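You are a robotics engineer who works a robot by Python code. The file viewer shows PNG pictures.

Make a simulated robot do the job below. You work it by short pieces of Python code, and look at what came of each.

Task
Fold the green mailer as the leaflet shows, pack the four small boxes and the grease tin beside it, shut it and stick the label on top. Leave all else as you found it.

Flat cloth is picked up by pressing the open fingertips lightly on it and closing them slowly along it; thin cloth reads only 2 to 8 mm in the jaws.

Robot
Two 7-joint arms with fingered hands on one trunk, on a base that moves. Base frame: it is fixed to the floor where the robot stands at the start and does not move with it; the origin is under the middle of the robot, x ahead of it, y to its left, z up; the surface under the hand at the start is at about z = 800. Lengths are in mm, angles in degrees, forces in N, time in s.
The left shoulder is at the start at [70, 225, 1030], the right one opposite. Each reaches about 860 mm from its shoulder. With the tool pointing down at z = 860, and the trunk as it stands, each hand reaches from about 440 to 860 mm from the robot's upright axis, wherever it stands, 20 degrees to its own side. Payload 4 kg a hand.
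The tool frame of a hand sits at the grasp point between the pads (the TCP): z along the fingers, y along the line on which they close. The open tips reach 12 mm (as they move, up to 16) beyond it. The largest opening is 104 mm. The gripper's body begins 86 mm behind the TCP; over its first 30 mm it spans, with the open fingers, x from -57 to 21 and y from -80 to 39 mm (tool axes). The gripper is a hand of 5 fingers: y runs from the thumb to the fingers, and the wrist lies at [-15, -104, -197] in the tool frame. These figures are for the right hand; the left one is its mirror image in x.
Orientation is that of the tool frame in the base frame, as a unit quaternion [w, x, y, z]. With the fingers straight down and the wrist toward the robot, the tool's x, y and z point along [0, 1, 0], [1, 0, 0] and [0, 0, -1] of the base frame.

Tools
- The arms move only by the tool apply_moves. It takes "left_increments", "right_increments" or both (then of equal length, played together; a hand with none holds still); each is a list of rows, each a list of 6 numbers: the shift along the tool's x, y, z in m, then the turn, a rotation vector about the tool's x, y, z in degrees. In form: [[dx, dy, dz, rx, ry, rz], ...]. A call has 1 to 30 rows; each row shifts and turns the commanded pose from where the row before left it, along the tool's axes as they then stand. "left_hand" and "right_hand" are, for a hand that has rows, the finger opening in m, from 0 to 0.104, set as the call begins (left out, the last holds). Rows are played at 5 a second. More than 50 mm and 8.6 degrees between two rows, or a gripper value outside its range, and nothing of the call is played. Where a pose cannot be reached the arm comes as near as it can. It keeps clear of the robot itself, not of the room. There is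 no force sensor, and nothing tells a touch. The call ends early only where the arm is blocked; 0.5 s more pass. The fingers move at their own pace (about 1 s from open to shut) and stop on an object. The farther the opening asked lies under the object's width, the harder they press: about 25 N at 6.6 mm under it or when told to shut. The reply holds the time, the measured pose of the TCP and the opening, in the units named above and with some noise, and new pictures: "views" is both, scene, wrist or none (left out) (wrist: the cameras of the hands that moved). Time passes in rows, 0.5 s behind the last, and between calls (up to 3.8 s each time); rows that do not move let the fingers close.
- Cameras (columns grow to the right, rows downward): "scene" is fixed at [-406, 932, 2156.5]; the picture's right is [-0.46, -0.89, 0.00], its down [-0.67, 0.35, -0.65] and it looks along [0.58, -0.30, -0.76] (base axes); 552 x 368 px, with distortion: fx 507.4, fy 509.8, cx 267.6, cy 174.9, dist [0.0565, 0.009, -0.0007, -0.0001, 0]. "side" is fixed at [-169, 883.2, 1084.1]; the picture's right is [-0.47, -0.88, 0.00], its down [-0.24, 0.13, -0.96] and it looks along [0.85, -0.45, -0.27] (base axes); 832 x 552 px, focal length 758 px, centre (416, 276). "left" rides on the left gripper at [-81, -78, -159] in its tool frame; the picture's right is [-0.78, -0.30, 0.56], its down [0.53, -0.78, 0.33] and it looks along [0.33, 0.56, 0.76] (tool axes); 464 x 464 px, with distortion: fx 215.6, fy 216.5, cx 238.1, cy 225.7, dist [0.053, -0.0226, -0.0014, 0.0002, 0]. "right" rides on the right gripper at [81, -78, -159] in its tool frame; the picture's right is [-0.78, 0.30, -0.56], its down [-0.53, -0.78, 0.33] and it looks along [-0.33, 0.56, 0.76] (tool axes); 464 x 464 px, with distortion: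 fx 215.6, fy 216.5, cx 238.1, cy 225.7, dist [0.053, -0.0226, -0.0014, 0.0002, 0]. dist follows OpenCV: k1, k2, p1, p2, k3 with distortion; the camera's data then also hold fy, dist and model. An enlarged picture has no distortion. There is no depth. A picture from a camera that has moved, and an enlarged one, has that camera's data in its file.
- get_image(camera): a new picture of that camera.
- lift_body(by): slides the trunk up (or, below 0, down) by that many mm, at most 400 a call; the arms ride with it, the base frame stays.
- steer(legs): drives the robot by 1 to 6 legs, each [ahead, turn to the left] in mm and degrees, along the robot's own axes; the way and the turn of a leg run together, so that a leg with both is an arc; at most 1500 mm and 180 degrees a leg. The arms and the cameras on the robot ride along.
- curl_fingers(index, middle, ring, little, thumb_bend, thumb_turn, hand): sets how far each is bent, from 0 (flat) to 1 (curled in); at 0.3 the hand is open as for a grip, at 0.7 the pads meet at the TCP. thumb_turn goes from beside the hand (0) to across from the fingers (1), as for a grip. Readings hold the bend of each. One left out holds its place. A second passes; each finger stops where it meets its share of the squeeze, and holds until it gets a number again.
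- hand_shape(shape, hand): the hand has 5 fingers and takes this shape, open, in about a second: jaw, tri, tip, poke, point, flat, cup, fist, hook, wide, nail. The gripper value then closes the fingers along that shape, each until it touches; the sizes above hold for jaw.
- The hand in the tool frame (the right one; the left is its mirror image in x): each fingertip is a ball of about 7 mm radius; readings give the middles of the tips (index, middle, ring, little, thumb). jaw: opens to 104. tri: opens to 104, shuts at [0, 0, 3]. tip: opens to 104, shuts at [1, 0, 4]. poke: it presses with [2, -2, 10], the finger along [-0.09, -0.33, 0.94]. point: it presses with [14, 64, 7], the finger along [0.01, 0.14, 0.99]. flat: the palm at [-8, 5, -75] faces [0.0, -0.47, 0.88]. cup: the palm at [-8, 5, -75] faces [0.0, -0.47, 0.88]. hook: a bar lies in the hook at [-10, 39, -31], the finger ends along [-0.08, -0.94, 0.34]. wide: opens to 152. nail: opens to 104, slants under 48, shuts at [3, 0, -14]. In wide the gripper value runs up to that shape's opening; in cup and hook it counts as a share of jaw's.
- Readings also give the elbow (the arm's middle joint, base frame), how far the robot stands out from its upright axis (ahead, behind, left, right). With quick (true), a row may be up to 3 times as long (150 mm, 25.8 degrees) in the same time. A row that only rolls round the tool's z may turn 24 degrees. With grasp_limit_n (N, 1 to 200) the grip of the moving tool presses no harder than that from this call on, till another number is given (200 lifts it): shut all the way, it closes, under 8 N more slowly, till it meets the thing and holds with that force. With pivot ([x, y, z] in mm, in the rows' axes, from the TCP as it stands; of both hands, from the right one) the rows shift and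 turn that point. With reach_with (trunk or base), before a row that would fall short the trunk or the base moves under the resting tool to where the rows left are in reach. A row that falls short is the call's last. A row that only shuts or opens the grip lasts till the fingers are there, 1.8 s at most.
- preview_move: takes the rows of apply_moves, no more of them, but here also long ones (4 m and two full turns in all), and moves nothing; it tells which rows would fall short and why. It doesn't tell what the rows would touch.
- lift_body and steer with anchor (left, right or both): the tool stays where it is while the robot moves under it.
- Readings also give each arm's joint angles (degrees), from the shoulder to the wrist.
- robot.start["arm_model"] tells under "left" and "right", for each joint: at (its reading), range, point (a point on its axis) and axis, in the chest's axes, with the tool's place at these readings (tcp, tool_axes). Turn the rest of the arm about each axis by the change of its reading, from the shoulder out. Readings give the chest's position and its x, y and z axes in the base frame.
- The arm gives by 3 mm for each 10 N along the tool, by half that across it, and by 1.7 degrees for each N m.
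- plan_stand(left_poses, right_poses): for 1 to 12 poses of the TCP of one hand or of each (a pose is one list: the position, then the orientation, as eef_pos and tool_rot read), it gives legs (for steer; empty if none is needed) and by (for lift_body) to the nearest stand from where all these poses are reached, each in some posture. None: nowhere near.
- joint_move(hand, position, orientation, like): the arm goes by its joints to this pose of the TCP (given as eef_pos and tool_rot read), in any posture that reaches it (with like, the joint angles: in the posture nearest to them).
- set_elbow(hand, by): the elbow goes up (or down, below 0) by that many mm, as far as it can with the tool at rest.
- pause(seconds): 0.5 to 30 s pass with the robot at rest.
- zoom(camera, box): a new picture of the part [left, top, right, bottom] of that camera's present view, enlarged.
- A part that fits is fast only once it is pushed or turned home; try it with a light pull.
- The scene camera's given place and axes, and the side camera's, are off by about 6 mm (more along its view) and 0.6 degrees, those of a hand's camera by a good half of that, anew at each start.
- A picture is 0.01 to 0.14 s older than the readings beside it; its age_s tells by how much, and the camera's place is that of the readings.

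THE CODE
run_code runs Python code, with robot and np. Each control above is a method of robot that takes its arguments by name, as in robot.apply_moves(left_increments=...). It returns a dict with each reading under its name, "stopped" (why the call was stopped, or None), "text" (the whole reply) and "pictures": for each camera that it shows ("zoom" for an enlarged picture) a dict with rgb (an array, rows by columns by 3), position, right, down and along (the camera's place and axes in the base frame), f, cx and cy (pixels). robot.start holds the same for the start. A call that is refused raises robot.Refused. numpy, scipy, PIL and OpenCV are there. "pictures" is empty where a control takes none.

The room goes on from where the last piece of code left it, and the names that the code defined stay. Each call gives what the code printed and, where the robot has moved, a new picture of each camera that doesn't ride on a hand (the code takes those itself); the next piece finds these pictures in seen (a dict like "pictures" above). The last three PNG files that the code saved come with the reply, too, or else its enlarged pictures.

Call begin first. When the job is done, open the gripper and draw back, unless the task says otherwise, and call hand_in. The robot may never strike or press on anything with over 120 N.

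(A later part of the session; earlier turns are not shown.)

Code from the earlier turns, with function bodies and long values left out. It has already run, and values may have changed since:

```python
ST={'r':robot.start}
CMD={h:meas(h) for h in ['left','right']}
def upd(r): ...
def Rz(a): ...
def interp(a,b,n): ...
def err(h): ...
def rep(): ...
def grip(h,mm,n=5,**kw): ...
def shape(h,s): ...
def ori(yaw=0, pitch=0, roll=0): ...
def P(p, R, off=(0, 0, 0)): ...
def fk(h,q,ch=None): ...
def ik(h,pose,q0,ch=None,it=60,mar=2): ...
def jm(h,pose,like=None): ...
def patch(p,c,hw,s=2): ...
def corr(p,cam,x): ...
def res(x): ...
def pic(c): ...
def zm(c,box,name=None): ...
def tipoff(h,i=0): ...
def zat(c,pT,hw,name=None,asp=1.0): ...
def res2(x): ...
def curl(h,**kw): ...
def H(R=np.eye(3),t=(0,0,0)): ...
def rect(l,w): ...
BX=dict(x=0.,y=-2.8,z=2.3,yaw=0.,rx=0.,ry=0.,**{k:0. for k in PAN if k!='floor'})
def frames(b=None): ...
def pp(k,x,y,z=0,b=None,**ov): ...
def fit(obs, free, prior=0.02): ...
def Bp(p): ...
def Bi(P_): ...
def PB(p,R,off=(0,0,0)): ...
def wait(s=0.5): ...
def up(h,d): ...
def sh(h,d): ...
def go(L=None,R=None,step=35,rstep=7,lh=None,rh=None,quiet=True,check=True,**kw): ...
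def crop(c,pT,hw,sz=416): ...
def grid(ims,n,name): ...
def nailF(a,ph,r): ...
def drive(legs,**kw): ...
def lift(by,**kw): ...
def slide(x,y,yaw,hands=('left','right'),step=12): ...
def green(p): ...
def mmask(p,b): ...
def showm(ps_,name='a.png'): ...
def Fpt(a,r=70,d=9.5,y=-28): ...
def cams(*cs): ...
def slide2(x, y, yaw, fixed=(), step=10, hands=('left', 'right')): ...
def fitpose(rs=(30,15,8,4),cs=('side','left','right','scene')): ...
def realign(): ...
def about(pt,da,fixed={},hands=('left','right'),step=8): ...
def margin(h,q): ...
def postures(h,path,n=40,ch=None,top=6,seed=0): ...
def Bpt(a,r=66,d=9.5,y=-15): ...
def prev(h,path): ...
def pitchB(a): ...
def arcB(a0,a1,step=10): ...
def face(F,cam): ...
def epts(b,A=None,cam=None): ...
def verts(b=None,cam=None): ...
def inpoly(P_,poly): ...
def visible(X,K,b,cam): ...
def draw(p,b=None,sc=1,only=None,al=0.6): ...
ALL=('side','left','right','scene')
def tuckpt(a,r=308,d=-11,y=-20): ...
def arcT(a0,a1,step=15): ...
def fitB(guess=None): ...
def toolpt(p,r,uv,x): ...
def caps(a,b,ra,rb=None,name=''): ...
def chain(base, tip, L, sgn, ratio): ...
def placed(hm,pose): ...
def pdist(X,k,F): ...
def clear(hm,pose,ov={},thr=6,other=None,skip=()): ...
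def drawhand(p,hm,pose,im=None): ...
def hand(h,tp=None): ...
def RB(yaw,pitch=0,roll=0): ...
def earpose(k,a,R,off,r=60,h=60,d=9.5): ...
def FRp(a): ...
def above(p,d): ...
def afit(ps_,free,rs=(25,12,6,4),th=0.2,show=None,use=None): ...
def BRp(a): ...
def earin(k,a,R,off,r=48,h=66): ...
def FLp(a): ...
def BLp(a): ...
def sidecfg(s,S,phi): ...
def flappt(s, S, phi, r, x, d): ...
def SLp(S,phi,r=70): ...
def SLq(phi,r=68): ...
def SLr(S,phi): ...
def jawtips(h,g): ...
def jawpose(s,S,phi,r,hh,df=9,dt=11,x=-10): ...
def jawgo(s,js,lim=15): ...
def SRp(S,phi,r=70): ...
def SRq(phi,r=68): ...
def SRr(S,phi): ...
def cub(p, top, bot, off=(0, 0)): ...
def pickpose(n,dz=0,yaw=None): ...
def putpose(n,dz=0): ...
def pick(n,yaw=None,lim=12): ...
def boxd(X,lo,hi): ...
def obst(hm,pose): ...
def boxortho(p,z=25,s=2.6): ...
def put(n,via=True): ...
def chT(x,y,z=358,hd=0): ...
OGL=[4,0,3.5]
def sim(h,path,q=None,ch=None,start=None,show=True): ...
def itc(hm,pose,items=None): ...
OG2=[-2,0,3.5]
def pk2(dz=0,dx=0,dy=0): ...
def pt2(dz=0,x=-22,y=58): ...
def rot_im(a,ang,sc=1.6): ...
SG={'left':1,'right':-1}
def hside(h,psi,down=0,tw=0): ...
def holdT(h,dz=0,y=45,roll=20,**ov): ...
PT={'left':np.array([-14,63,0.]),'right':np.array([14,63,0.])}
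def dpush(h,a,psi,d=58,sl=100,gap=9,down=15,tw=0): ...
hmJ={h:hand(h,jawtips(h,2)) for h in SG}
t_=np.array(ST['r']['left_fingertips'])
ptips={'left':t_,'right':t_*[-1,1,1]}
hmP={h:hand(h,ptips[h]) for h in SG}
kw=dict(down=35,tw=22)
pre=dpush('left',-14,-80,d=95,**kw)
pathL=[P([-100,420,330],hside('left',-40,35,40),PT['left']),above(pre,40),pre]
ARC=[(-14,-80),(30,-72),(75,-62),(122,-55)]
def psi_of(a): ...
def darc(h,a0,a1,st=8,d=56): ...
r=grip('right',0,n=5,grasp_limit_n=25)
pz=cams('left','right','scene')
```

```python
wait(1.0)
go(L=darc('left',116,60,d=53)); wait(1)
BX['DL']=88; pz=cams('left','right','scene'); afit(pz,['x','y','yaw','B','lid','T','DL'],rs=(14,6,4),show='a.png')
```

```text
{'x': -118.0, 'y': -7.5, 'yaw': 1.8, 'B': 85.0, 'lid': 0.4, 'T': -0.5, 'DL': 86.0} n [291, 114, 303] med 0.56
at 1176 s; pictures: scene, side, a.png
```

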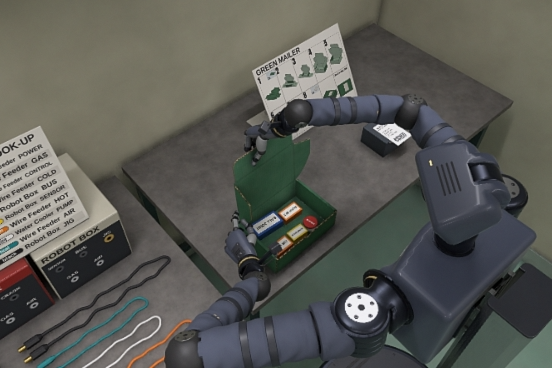

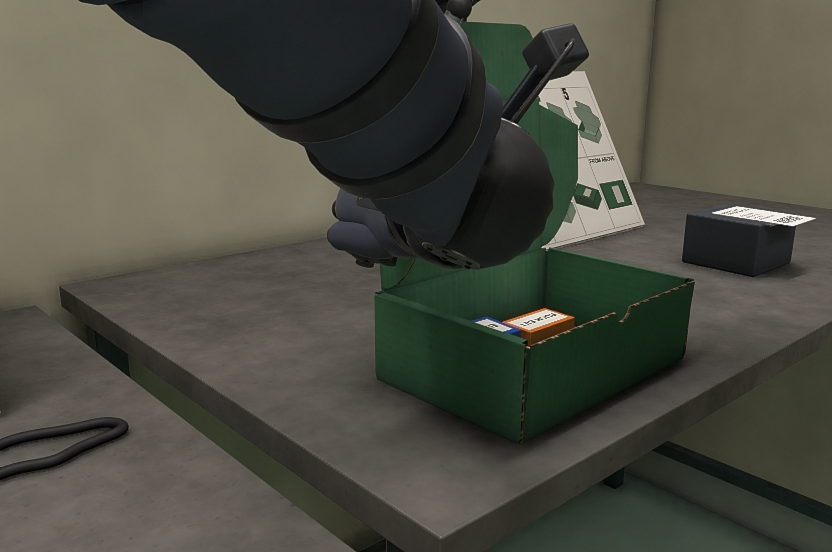

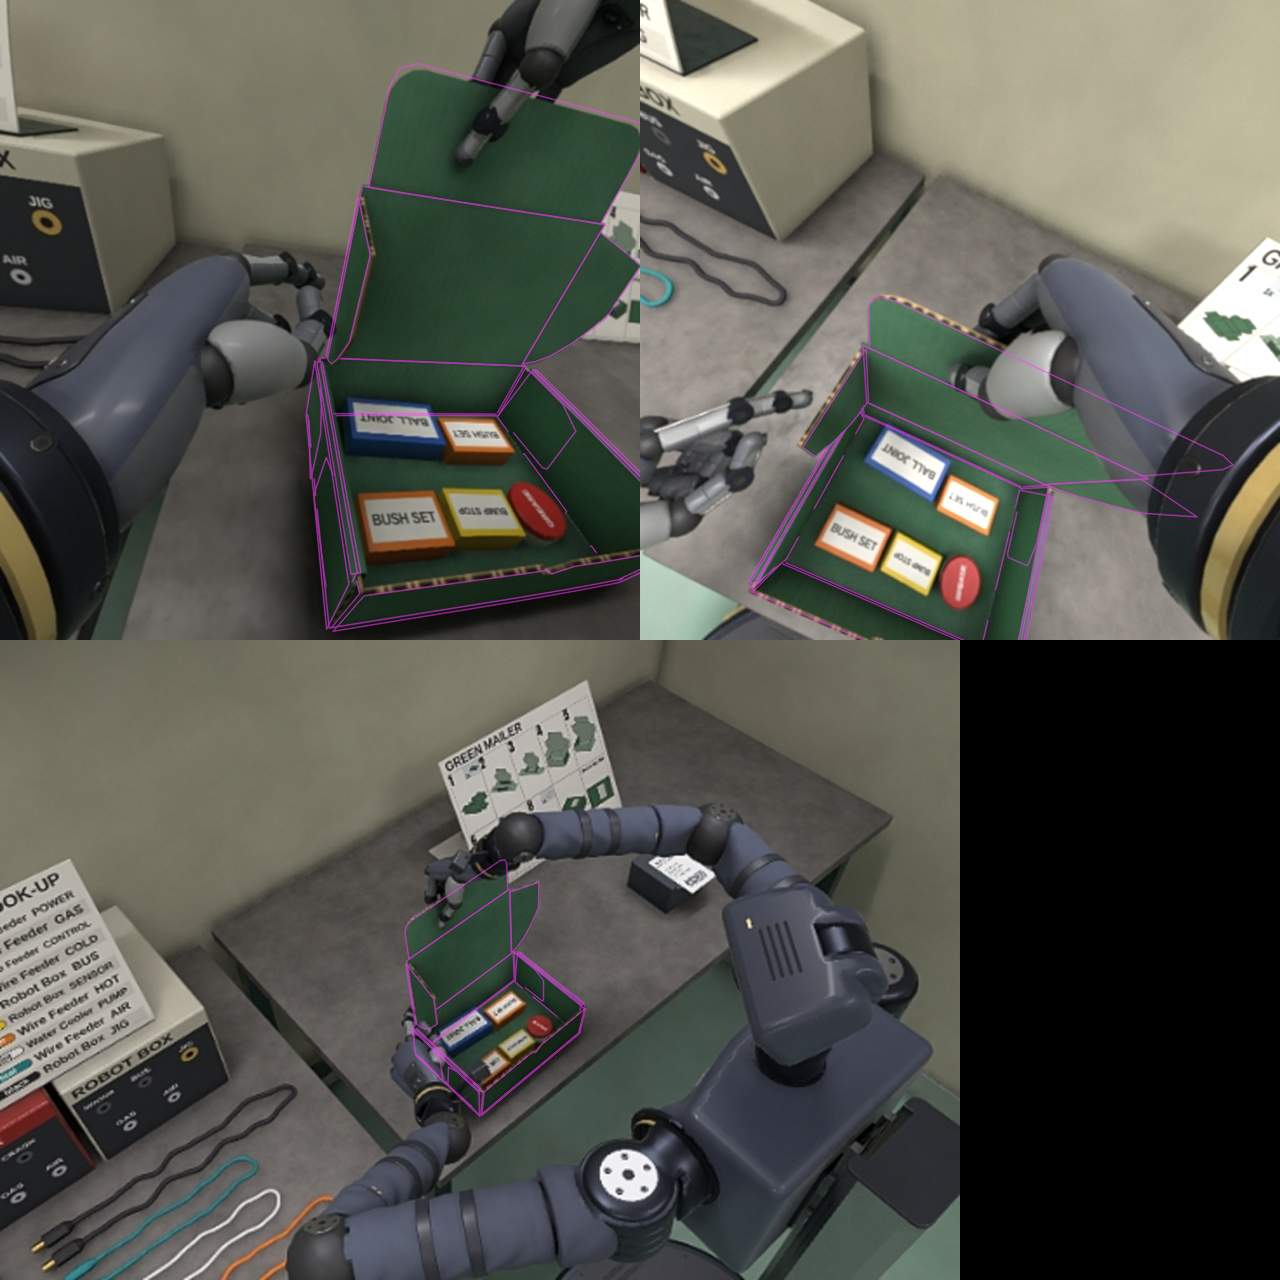

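```python
go(L=darc('left',72,122,d=53)); wait(3.5)
go(L=darc('left',114,62,d=53)); wait(1)
BX['DL']=91; afit(cams('left','right','scene'),['x','y','yaw','B','lid','T','DL'],rs=(14,6,4))
grip('right',50,n=5)
go(R=above(CMD['right'],85),L=[P([-70,260,230],Rz(BX['yaw'])@hside('left',-60,35,30),PT['left'])],step=20)
afit(cams(*ALL),['x','y','yaw','B','lid','T','DL'],rs=(14,6,4))
preR=dpush('right',-14,-80,d=95,**kw)
pathR=[P([-60,-250,400],ori(10,10,10),OG2),P([-70,-380,320],hside('right',-45,40,45),PT['right']),above(preR,40),preR]
pathL=[P([-90,300,360],hside('left',-30,45,60),PT['left']),P([-60,130,410],ori(0,0,-10),OGL),holdT('left',75)]
sim('right',pathR+[dpush('right',a,ps,**kw) for a,ps in ARC]); sim('left',pathL+[holdT('left')]);
print([obst(hmP['right'],p_) for p_ in pathR])
```

```text
{'x': -119.4, 'y': -4.0, 'yaw': 0.6, 'B': 85.4, 'lid': 0.4, 'T': -1.9, 'DL': 93.7} n [303, 121, 304] med 0.68
{'x': -119.2, 'y': -4.5, 'yaw': 0.7, 'B': 85.3, 'lid': 0.2, 'T': 0.2, 'DL': 94.1} n [380, 163, 176, 355] med 0.68
right [ 98.  61. -72. 105.  81. -70.  38.] e 0.0 mar 39 elb [-397. -511.  447.] wr [-186. -321.  574.]
right [ 74.  99. -90. 117.  75.   5.  43.] e 0.2 mar 25 elb [-598. -557.  424.] wr [-309. -481.  340.]
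right [  80.   65. -105.   95.   19.   16.  112.] e 0.2 mar 29 elb [-419. -523.  384.] wr [-163. -397.  259.]
right [ 70.  63. -99.  91.  22.  18. 105.] e 0.0 mar 46 elb [-414. -516.  358.] wr [-163. -397.  219.]
right [ 66.  62. -94.  96.  24.  11. 100.] e 0.0 mar 48 elb [-413. -513.  346.] wr [-173. -361.  219.]
right [ 31.  65. -55. 112.  26.  -6.  89.] e 0.0 mar 32 elb [-481. -522.  290.] wr [-241. -336.  223.]
right [  7.  51. -32. 125.   7. -29.  93.] e 0.0 mar 19 elb [-525. -480.  205.] wr [-298. -268.  225.]
right [  7.  35. -34. 128.  -6. -44.  92.] e 0.0 mar 16 elb [-520. -408.  143.] wr [-313. -193.  225.]
left [ 22. 107. -38. 137. 162.  28. -43.] e 0.2 mar 2 elb [-574.  540.  503.] wr [-338.  375.  387.]
left [-36. 145.  51. 100. 104. -53.  62.] e 64.3 mar 2 elb [-382.  396.  634.] wr [-164.  176.  606.]
left [-64. 145.  74. 101.  81. -44.  84.] e 77.1 mar 2 elb [-303.  392.  535.] wr [-145.  125.  517.]
left [-64. 145.  64. 105.  73. -36.  93.] e 83.9 mar 2 elb [-302.  393.  532.] wr [-150.  132.  458.]
[(414, np.str_('little1'), 402), (213, np.str_('little2'), 211), (169, np.str_('wrist'), 164), (136, np.str_('wrist'), 130)]
at 1188 s; pictures: scene, side
```

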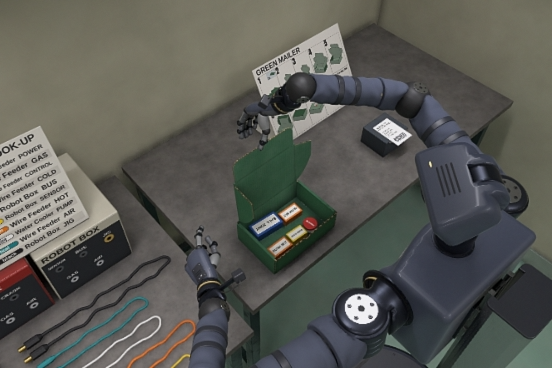

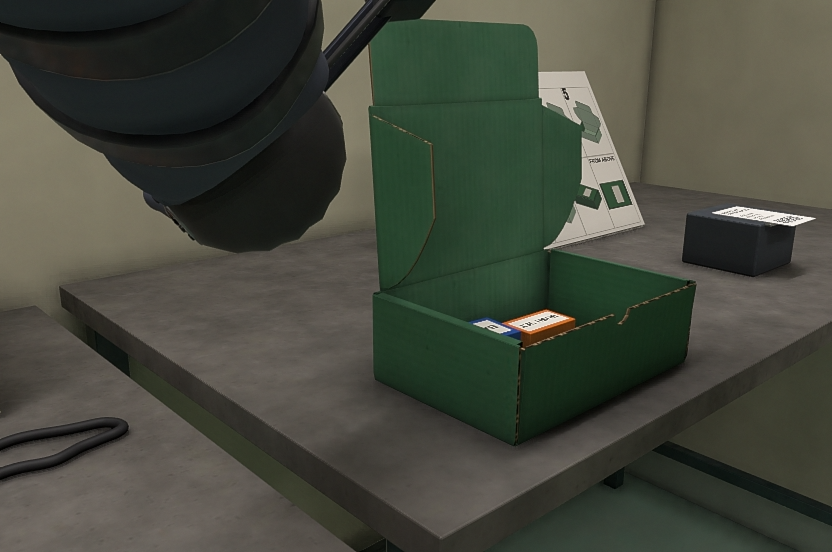

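```python
go(R=pathR,step=30); shape('right','point')
fr=P([-130,430,400],hside('left',-35,40,45),PT['left'])
go(L=[P([-90,330,300],hside('left',-50,35,35),PT['left']),fr],quiet=False)
tg=P([-170,380,420],ori(-10,20,0),OGL)
out=postures('left',[tg,P([-60,130,410],ori(0,0,-10),OGL),holdT('left',75),holdT('left')],n=12,top=3)
prev('left',[tg,P([-60,130,410],ori(0,0,-10),OGL),holdT('left',75),holdT('left')])
```

```text
left pos [ 213.2  869.4 1155.6] err [ 1.5  2.  -2.7] rot [-0.1  0.1  0. ] gap 95.8 elb [-307.3, 846.1, 1284.2] q [66.3, 118.5, -75.7, 127.2, 140.1, 1.5, -11.5]
right pos [493.6 273.3 948.8] err [-2.9 -0.7 -0.1] rot [-0.3  0.2 -0. ] gap 0.1 elb [206.6, -99.8, 1169.3] q [74.0, 63.1, -104.5, 90.5, 29.4, 18.9, 98.5]
20 j 4 [ 97.  96. -65. 124.  87. -64.  23.] -> [ 87.  19. -78.  86.  62. -73.  77.] elbow [-573.  553.  427.] [-240.  307.  411.]
20 j 4 [ 99.  96. -67. 124.  87. -64.  23.] -> [ 89.  19. -79.  86.  63. -72.  77.] elbow [-572.  553.  426.] [-240.  308.  416.]
20 j 4 [124.  95. -90. 124.  86. -67.  23.] -> [102.  19. -99.  86.  75. -59.  83.] elbow [-564.  553.  415.] [-247.  309.  486.]
11 left hand would fall short: row 9, 10, 11 (row 9: joint 1, 2 at its end (1 is at the shoulder); short by 48.0 mm and 3.0 degrees; another posture of the arm reaches the last pose; with reach_with the robot looks for a place from which the rows are in reach)
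at 1198 s; pictures: scene, side
```

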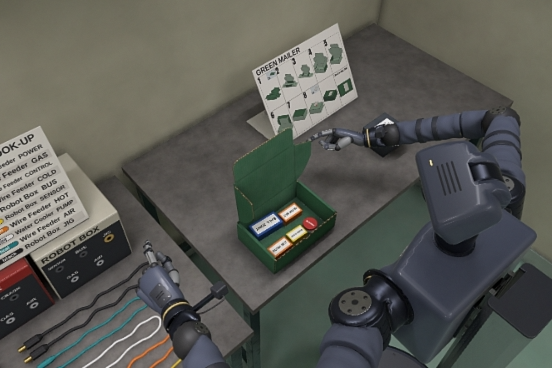

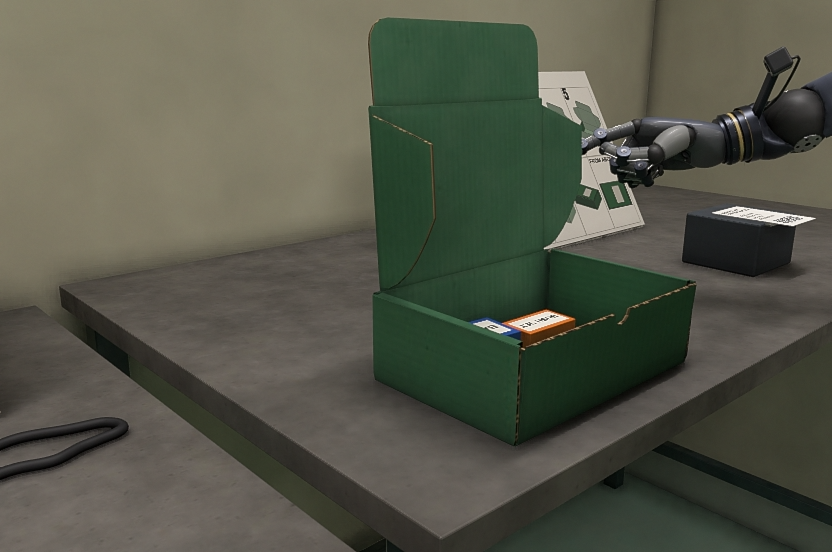

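```python
jm('left',tg,like=[97,96,-65,124,87,-64,23]); shape('left','jaw')
go(L=[P([-70,130,410],ori(0,0,-10),OGL),holdT('left',75)],lh=55)
afit(cams(*ALL),['x','y','yaw','F','B','lid','T','DL'],rs=(8,4))
print(clear(hand('left'),holdT('left'),thr=12), ST['r']['right_fingertips'][0])
prev('right',[dpush('right',-18,-80,d=56,**kw)]+darc('right',-18,122,st=20))
go(L=holdT('left'),step=15); grip('left',14,n=4); r=grip('left',0,n=5,grasp_limit_n=25); print(r['left_finger_gap'],r['left_fingertips'],err('left'))
go(R=[dpush('right',-20,-80,d=95,**kw),dpush('right',-20,-80,d=56,**kw)],step=20)
go(R=darc('right',-20,50))
BX['DR']=45; afit(cams(*ALL),['x','y','yaw','B','lid','T','DR'],rs=(12,6,4),show='a.png'); rep()
```

```text
left pos [ 229.2  824.8 1224.2] err [ 0.3 -0.1  0.9] rot [-0.3 -0.1  0.1] gap 95.8 elb [-208.2, 900.0, 1233.9] q [82.9, 96.6, -51.6, 123.5, 88.2, -61.9, 23.2]
right pos [493.6 273.  948.9] err [-2.9 -1.   0. ] rot [-0.3  0.2 -0. ] gap 0.1 elb [206.3, -99.0, 1166.0] q [72.0, 63.4, -101.6, 90.6, 25.6, 18.4, 101.5]
{'x': -120.7, 'y': -4.3, 'yaw': 0.8, 'F': 89.2, 'B': 84.0, 'lid': 1.6, 'T': -2.7, 'DL': 94.2} n [391, 175, 181, 179] med 0.8
 [14.5, 62.9, 0.8]
9 every row is in reach
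0.2 [[-2.0, 5.3, 3.3], [10.5, 5.4, 3.1], [27.9, 5.3, 1.2], [43.7, 4.2, -12.0], [0.9, -7.1, 2.3]] (array([-0.9,  1. ,  0.8]), array([ 0. , -0.4, -0.2]))
{'x': -130.4, 'y': -0.7, 'yaw': -0.7, 'B': 84.6, 'lid': -1.7, 'T': -5.0, 'DR': 38.9} n [385, 150, 257, 184] med 0.8
left pos [ 485.7  453.9 1082.1] err [-0.4  1.6  0.1] rot [-0.  -0.  -0.5] gap 0.2 elb [181.0, 727.2, 1178.4] q [82.5, 16.2, -68.4, 82.5, 59.9, -79.3, 70.9]
right pos [412.4 314.  955.1] err [-2.2 -0.7  1. ] rot [ 0.1  0.6 -0.2] gap 96.2 elb [112.0, -113.0, 1052.0] q [16.2, 60.3, -39.7, 118.8, 17.8, -17.2, 91.7]
at 1213 s; pictures: scene, side, a.png
```

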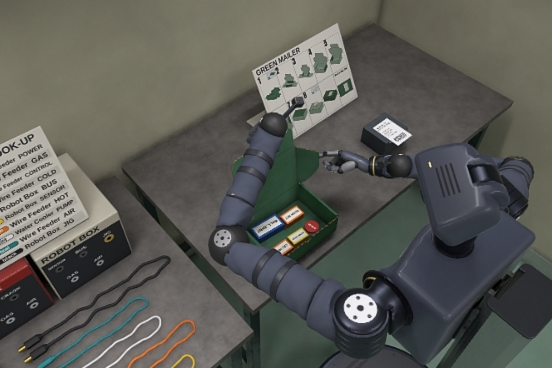

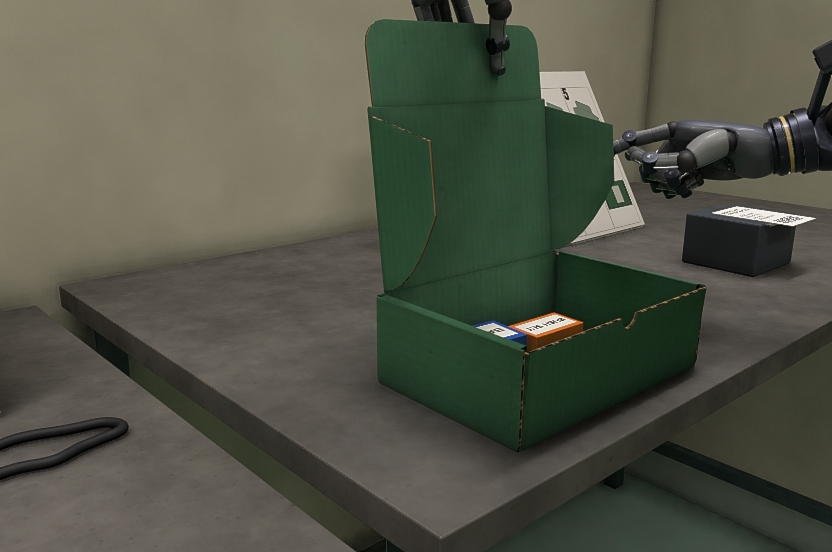

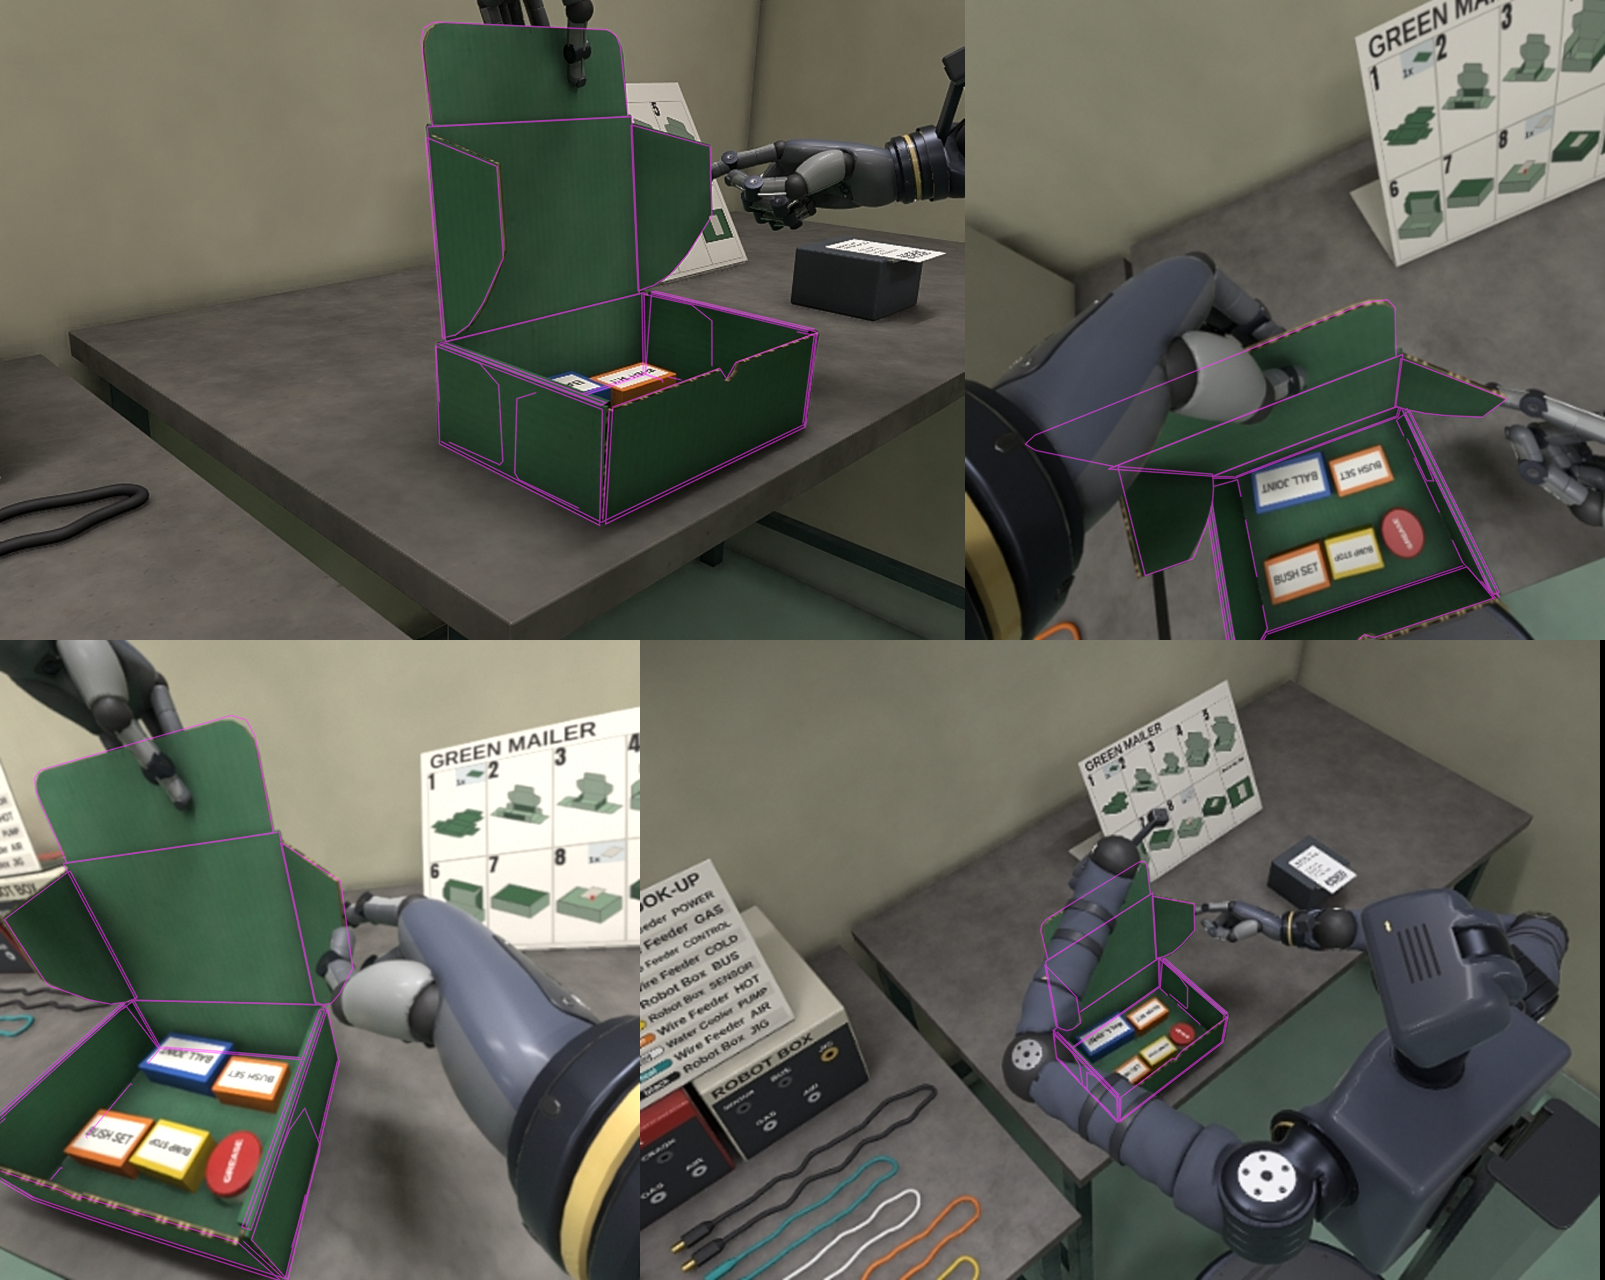

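```python
go(R=darc('right',50,123,d=53))
BX['DR']=120; afit(cams(*ALL),['x','y','yaw','B','lid','T','DR'],rs=(12,6,4)); wait(3.0)
go(R=darc('right',114,62,d=53)); wait(1)
BX['DR']=90; afit(cams(*ALL),['x','y','yaw','B','lid','T','DR','DL'],rs=(14,6,4),show='a.png')
```

```text
{'x': -127.6, 'y': -2.3, 'yaw': 1.4, 'B': 85.5, 'lid': -1.9, 'T': -3.8, 'DR': 120.0} n [393, 96, 265, 171] med 0.85
{'x': -121.3, 'y': -9.2, 'yaw': 3.4, 'B': 85.8, 'lid': -0.6, 'T': -1.9, 'DR': 88.7, 'DL': 93.9} n [384, 121, 306, 170] med 0.8
at 1222 s; pictures: scene, side, a.png
```

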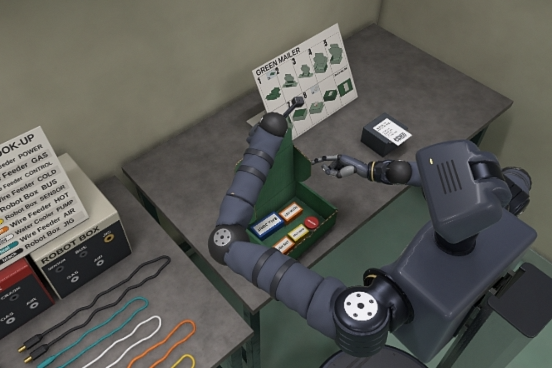

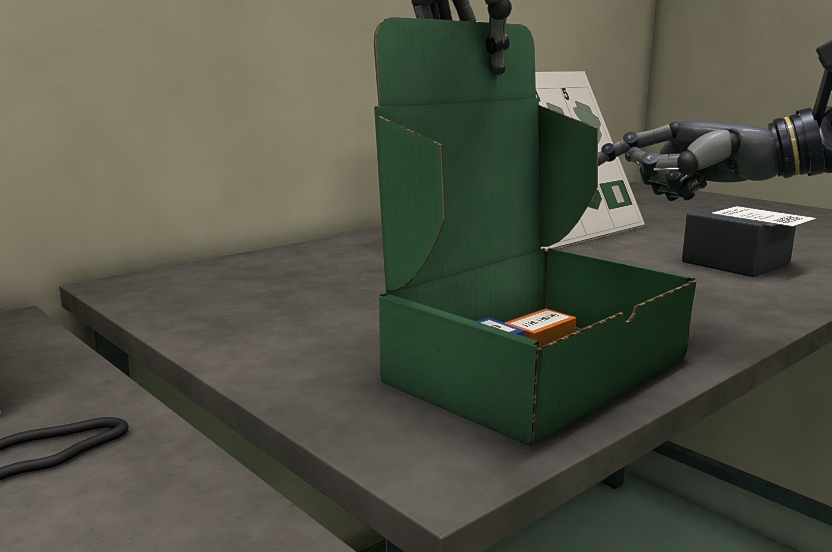

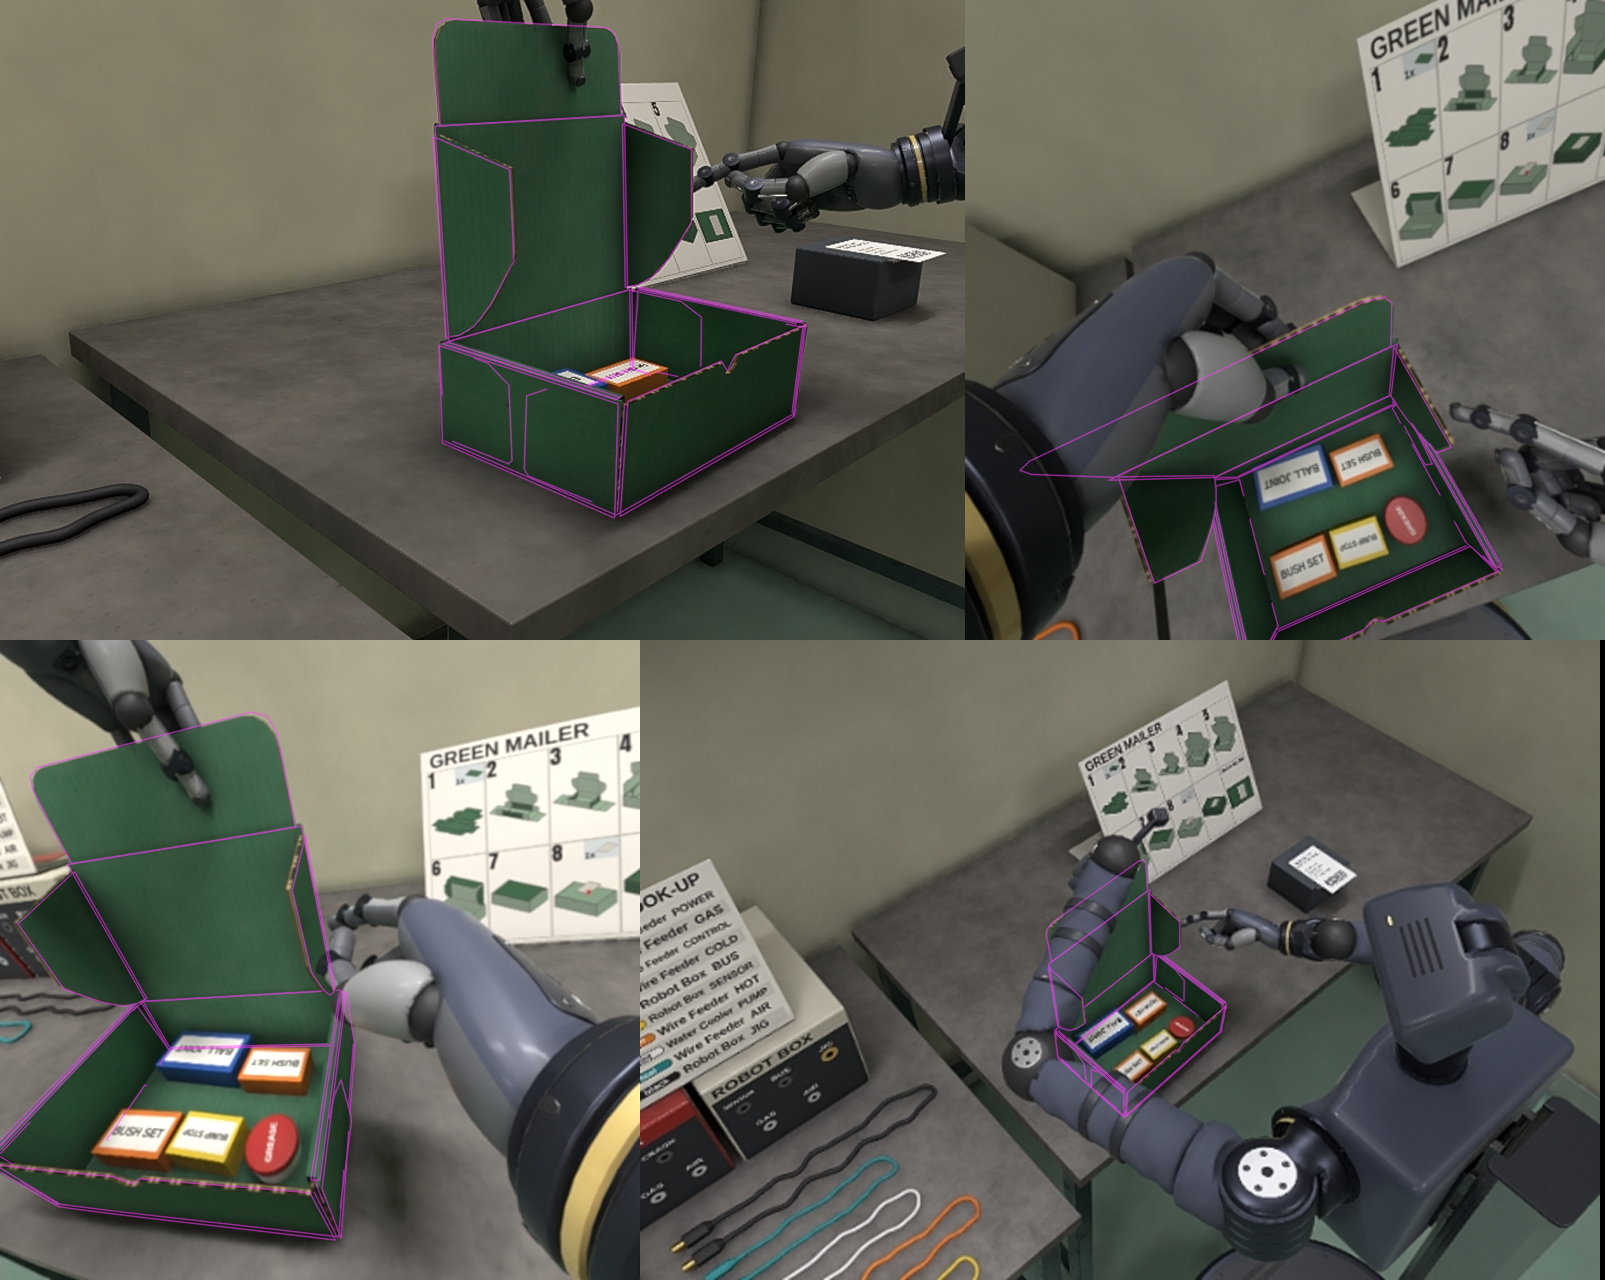

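```python
go(R=darc('right',72,120,d=53)); wait(1.0)
go(R=darc('right',112,62,d=53)); grip('left',50,n=5)
go(L=above(CMD['left'],95),R=P([-110,-250,230],Rz(BX['yaw'])@hside('right',-50,30,40),PT['right']),step=20)
shape('left','point')
BX['DR']=92; afit(cams(*ALL),['x','y','yaw','B','lid','T','DR','DL'],rs=(14,6,4))
def brace(gap=8.5,s=148,y=-22,pt=68): return P(pp('lid',s,y,gap),RB(0,pt) if False else Rz(BX['yaw'])@ori(0,pt),PT['right'])
def tpush(a,d=61,y=12,gap=9,**ov): return P(pp('T',d,y,-gap,T=a,**ov),Rz(BX['yaw'])@ori(0,float(np.interp(a,[-20,50,115],[-8,12,32]))),PT['left'])
for a in (0,25,55,70,90,113):
    print(a,clear(hmP['left'],tpush(a),{'T':a},thr=10,other=(hmP['right'],brace())),'| R:',clear(hmP['right'],brace(),{'T':a},thr=10))
sim('right',[P([-190,-130,230],ori(15,62),PT['right']),brace(90),brace()])
sim('left',[above(tpush(-18),60),tpush(-18),tpush(20),tpush(55),tpush(85),tpush(113)]);
```

```text
{'x': -120.4, 'y': -10.3, 'yaw': 3.3, 'B': 85.4, 'lid': 0.2, 'T': -0.2, 'DR': 90.1, 'DL': 94.1} n [388, 177, 252, 177] med 0.7
0 T:index2:-3 T:index3:-2 | R: lid:index3:-1 T:index3:9
25 T:index2:2 T:index3:1 | R: lid:index3:-1 T:index3:9
55 T:index2:7 T:index3:1 | R: lid:index3:-1 T:index3:9
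70 T:index2:9 T:index3:0 | R: lid:index3:-1 T:index2:9 T:index3:9
90 T:index3:0 | R: lid:index3:-1 T:index1:2 T:index2:2 T:index3:2
113 T:index3:0 HANDS:index3-index1:20 | R: lid:index3:-1 T:index1:-3 T:index2:-10 T:index3:-7 T:little1:8 T:middle1:-6 T:ring1:1 T:thumb3:10
right [-33.  14.  -9. 135. -42.  -1.  49.] e 0.0 mar 9 elb [-725. -304.  143.] wr [-427. -223.  175.]
right [-21. -21. -16. 115. -22.   7.  -3.] e 0.2 mar 2 elb [-659. -104.  131.] wr [-350.  -75.  155.]
right [ -6. -21. -11. 102.  -4.   6. -18.] e 0.3 mar 2 elb [-576. -106.  116.] wr [-269.  -70.  148.]
left [  95.   17.  -70.   86.   65. -102.   66.] e 0.0 mar 13 elb [-240.  296.  459.] wr [-128.   30.  575.]
left [ 89.  19. -73.  90.  61. -97.  69.] e 0.0 mar 15 elb [-241.  306.  425.] wr [-128.   30.  515.]
left [  89.   22.  -76.  107.   52. -100.   81.] e 0.0 mar 15 elb [-247.  325.  420.] wr [-206.   26.  493.]
left [  86.   23.  -82.  120.   39. -103.   91.] e 0.0 mar 12 elb [-249.  330.  405.] wr [-270.   22.  443.]
left [  83.   22.  -92.  126.   23. -106.   99.] e 0.0 mar 9 elb [-249.  325.  382.] wr [-309.   20.  381.]
left [  79.   21. -102.  126.    7. -107.  105.] e 0.0 mar 8 elb [-251.  317.  359.] wr [-325.   19.  315.]
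at 1232 s; pictures: scene, side
```

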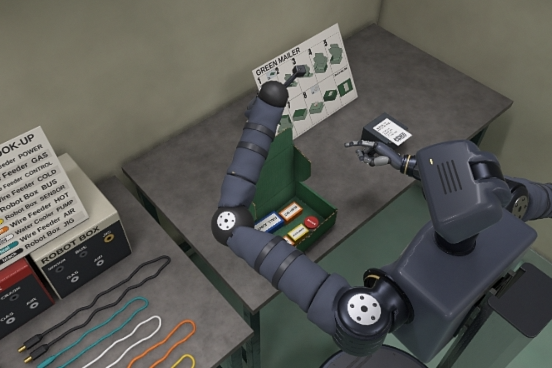

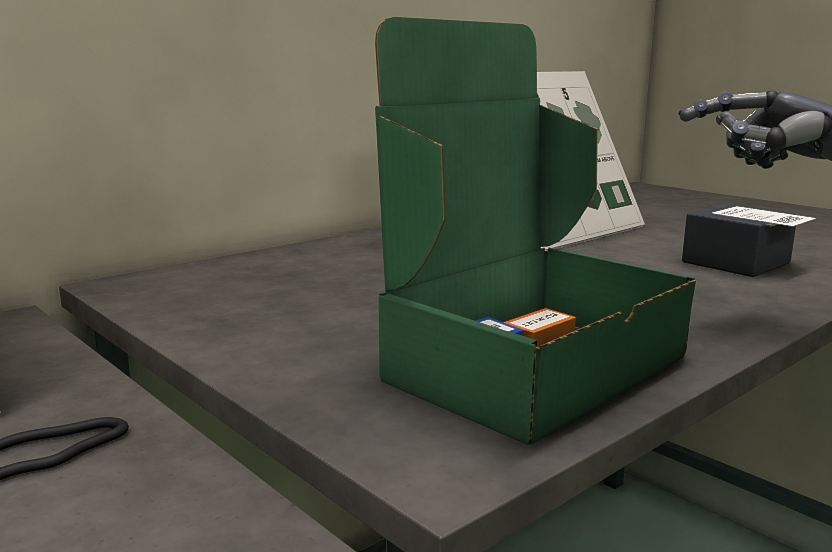

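```python
r=upd(robot.set_elbow(hand='right',by=110)); rep()
pathR=[P([-150,-140,230],ori(15,62),PT['right']),brace(90),brace(14)]
sim('right',pathR); prev('right',pathR+[brace()]); prev('left',[above(tpush(-18),60),tpush(-18),tpush(20),tpush(55),tpush(85),tpush(113)])
a_=CMD['right']
print([clear(hmP['right'],p_,thr=15) for p_ in interp(a_,pathR[0],4)+interp(pathR[0],pathR[1],4)])
```

```text
left pos [ 487.   453.9 1177.7] err [0.9 1.6 0.7] rot [ 0.2 -0.   0.1] gap 0.0 elb [192.6, 716.3, 1237.6] q [90.7, 13.0, -63.4, 76.7, 64.6, -86.7, 67.8]
right pos [390.7 223.8 985.7] err [-0.5  1.1  0.1] rot [ 0.   0.4 -0. ] gap 95.9 elb [21.1, -150.6, 1079.0] q [-20.9, 64.5, -7.5, 123.3, -76.9, -8.7, 172.8]
right [ -6.  51. -41. 130. -76. -40. 105.] e 0.2 mar 11 elb [-577. -477.  205.] wr [-387. -233.  175.]
right [  4.  19. -51. 115. -84. -50.  86.] e 0.1 mar 16 elb [-531. -323.  108.] wr [-350.  -75.  155.]
right [ 14.  15. -48. 103. -81. -46.  90.] e 0.0 mar 33 elb [-479. -302.  113.] wr [-275.  -70.  149.]
7 every row is in reach
6 every row is in reach
['', '', '', '', '', '', '', '']
at 1234 s; pictures: scene, side
```

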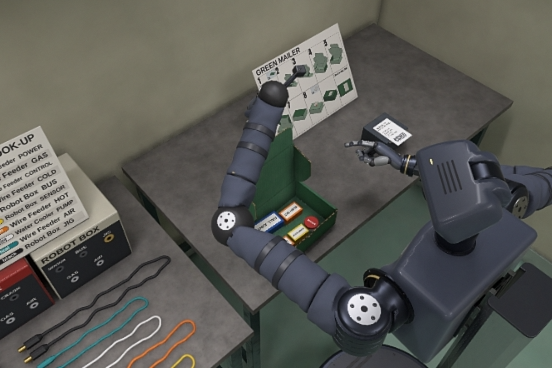

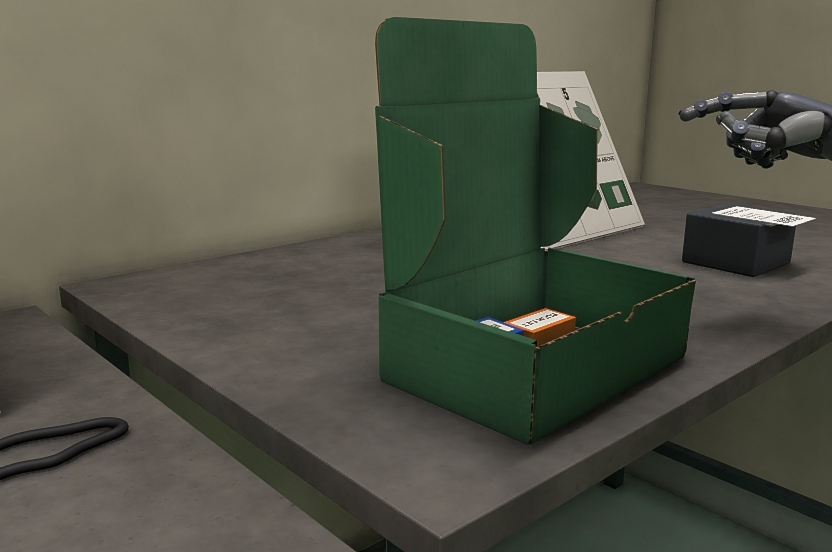

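```python
go(R=pathR,L=[above(tpush(-22),60)]*2+[tpush(-22)],step=25)
afit(cams(*ALL),['x','y','yaw','B','lid','T'],rs=(8,4))
go(R=brace(8.0),step=4)
go(L=[tpush(a) for a in np.arange(-22,61,8)])
BX['T']=52; afit(cams(*ALL),['x','y','yaw','B','lid','T'],rs=(14,6,4),show='a.png'); rep()
```

```text
{'x': -120.6, 'y': -10.1, 'yaw': 3.5, 'B': 84.2, 'lid': 1.6, 'T': -1.7} n [377, 133, 62, 53] med 0.76
{'x': -86.7, 'y': -18.1, 'yaw': 14.6, 'B': 84.5, 'lid': 15.8, 'T': 24.9} n [345, 180, 53, 131] med 0.89
left pos [ 362.3  485.  1077.8] err [ 0.5 -1.2  5.2] rot [-0.2 -0.5  0.2] gap 0.0 elb [167.8, 760.4, 1200.4] q [86.6, 22.9, -83.0, 120.8, 37.8, -103.3, 92.7]
right pos [445.9 446.7 967.8] err [-3.2 -1.6 -3.5] rot [-0.1  0.2  0.1] gap 0.0 elb [92.9, 96.9, 910.1] q [14.2, 15.2, -48.2, 102.3, -79.9, -45.2, 90.6]
at 1242 s; pictures: scene, side, a.png
```

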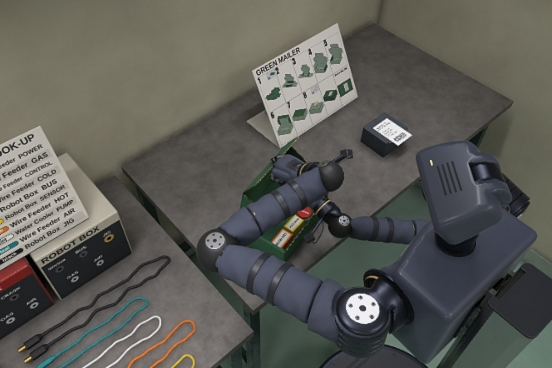

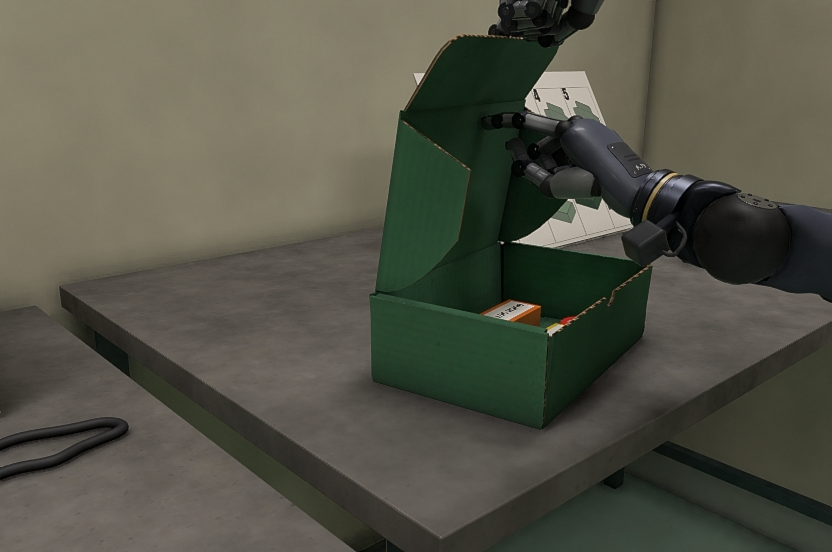

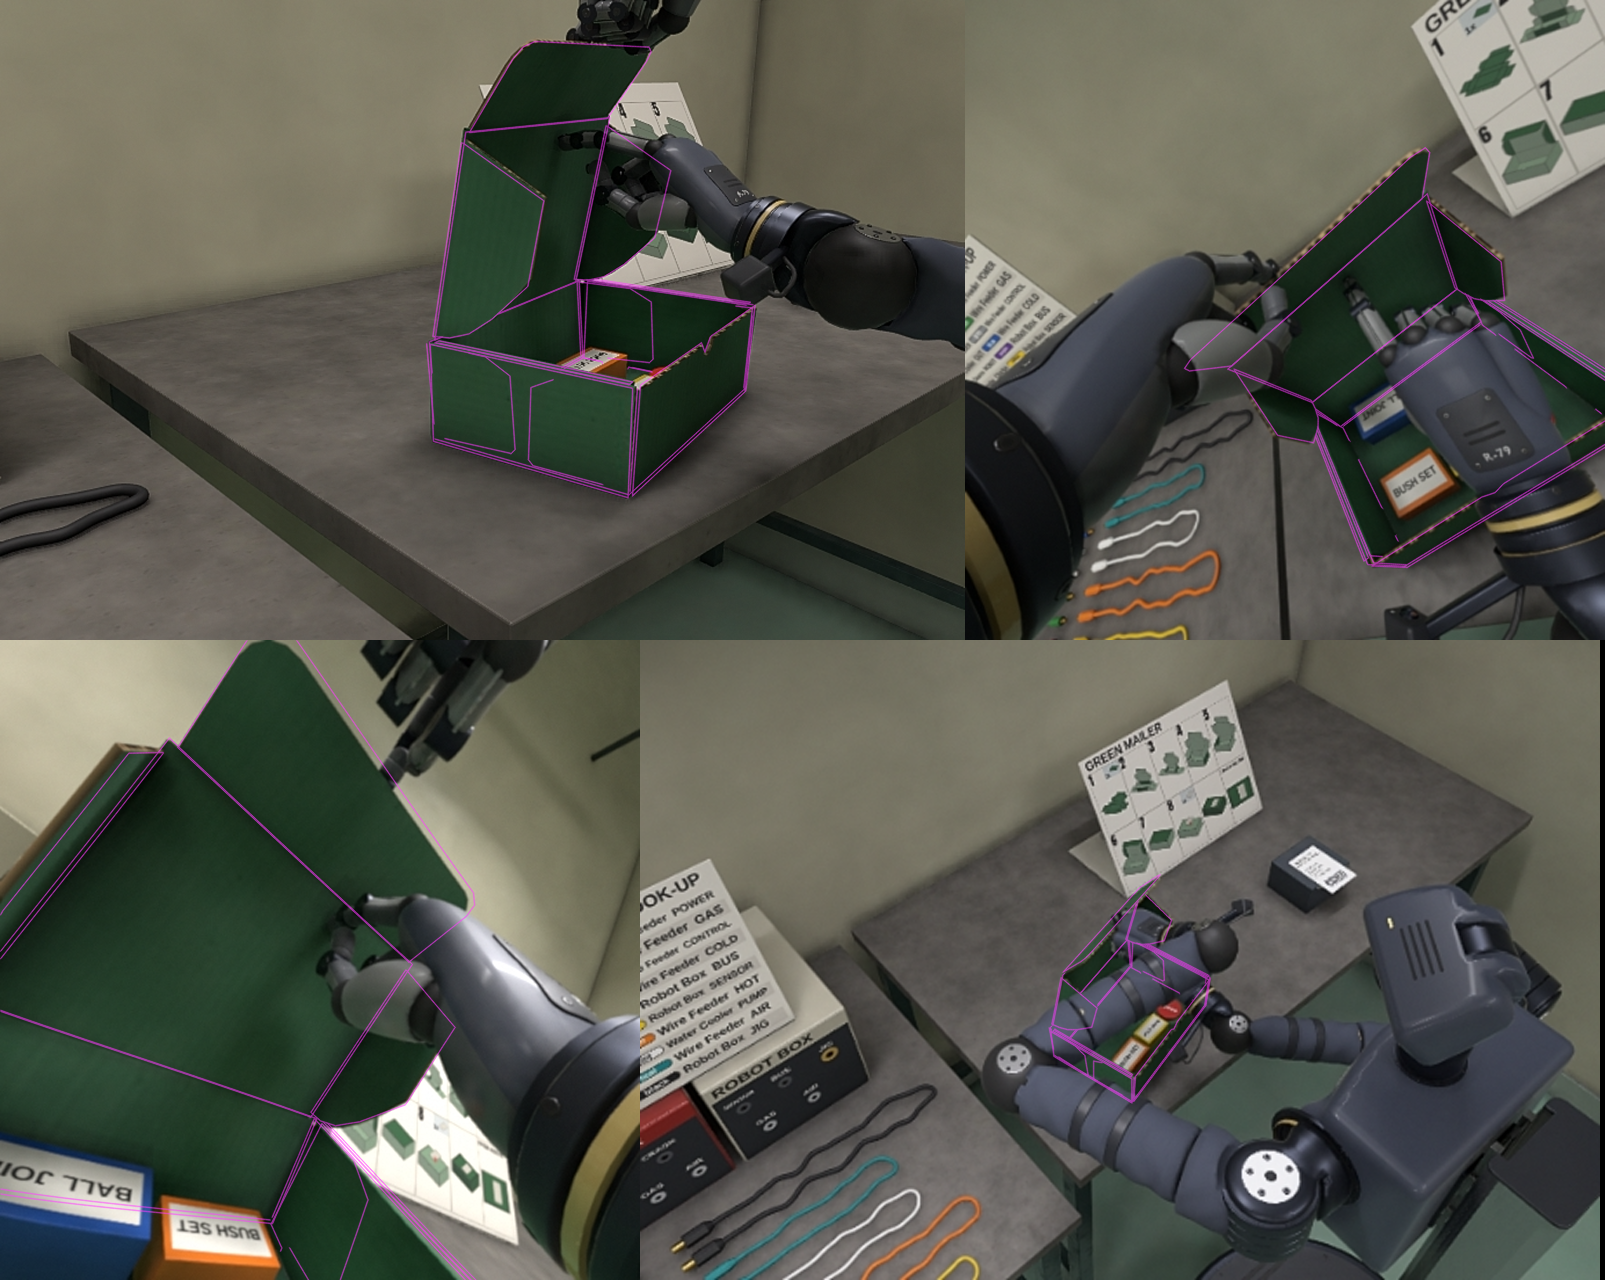

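```python
print(ST['r']['left_fingertips'],ST['r']['right_fingertips'])
go(L=up('left',55),step=10); wait(1)
afit(cams(*ALL),['x','y','yaw','B','lid','T'],rs=(20,10,6,4)); afit(cams(*ALL),['x','y','yaw','F','B','lid','T','DL','DR'],rs=(6,4),show='a.png'); rep()
```

```text
[[-14.6, 66.3, -0.4], [10.5, -7.0, -56.7], [24.4, -9.8, -63.0], [37.4, -10.2, -66.9], [-18.1, 30.0, -27.0]] [[13.4, 62.2, -0.9], [-9.8, -7.1, -57.1], [-24.9, -10.7, -62.7], [-37.1, -9.2, -67.1], [16.8, 30.4, -26.7]]
{'x': -85.6, 'y': -15.7, 'yaw': 15.4, 'B': 85.7, 'lid': -0.1, 'T': -1.7} n [341, 183, 67, 68] med 0.81
{'x': -84.7, 'y': -16.0, 'yaw': 15.6, 'F': 87.0, 'B': 86.1, 'lid': -0.5, 'T': 0.9, 'DL': 93.0, 'DR': 90.4} n [340, 189, 90, 75] med 0.74
left pos [ 362.5  485.5 1129.7] err [ 0.7 -0.7  2.1] rot [ 0.2 -0.1  0.3] gap 0.0 elb [164.8, 760.2, 1255.5] q [95.5, 22.5, -81.8, 119.3, 47.6, -103.4, 92.4]
right pos [449.3 447.4 969.3] err [ 0.2 -0.9 -2. ] rot [-0.   0.4 -0.1] gap 96.2 elb [93.5, 93.0, 913.8] q [14.4, 15.2, -48.2, 101.8, -80.0, -45.4, 90.9]
at 1245 s; pictures: scene, side, a.png
```

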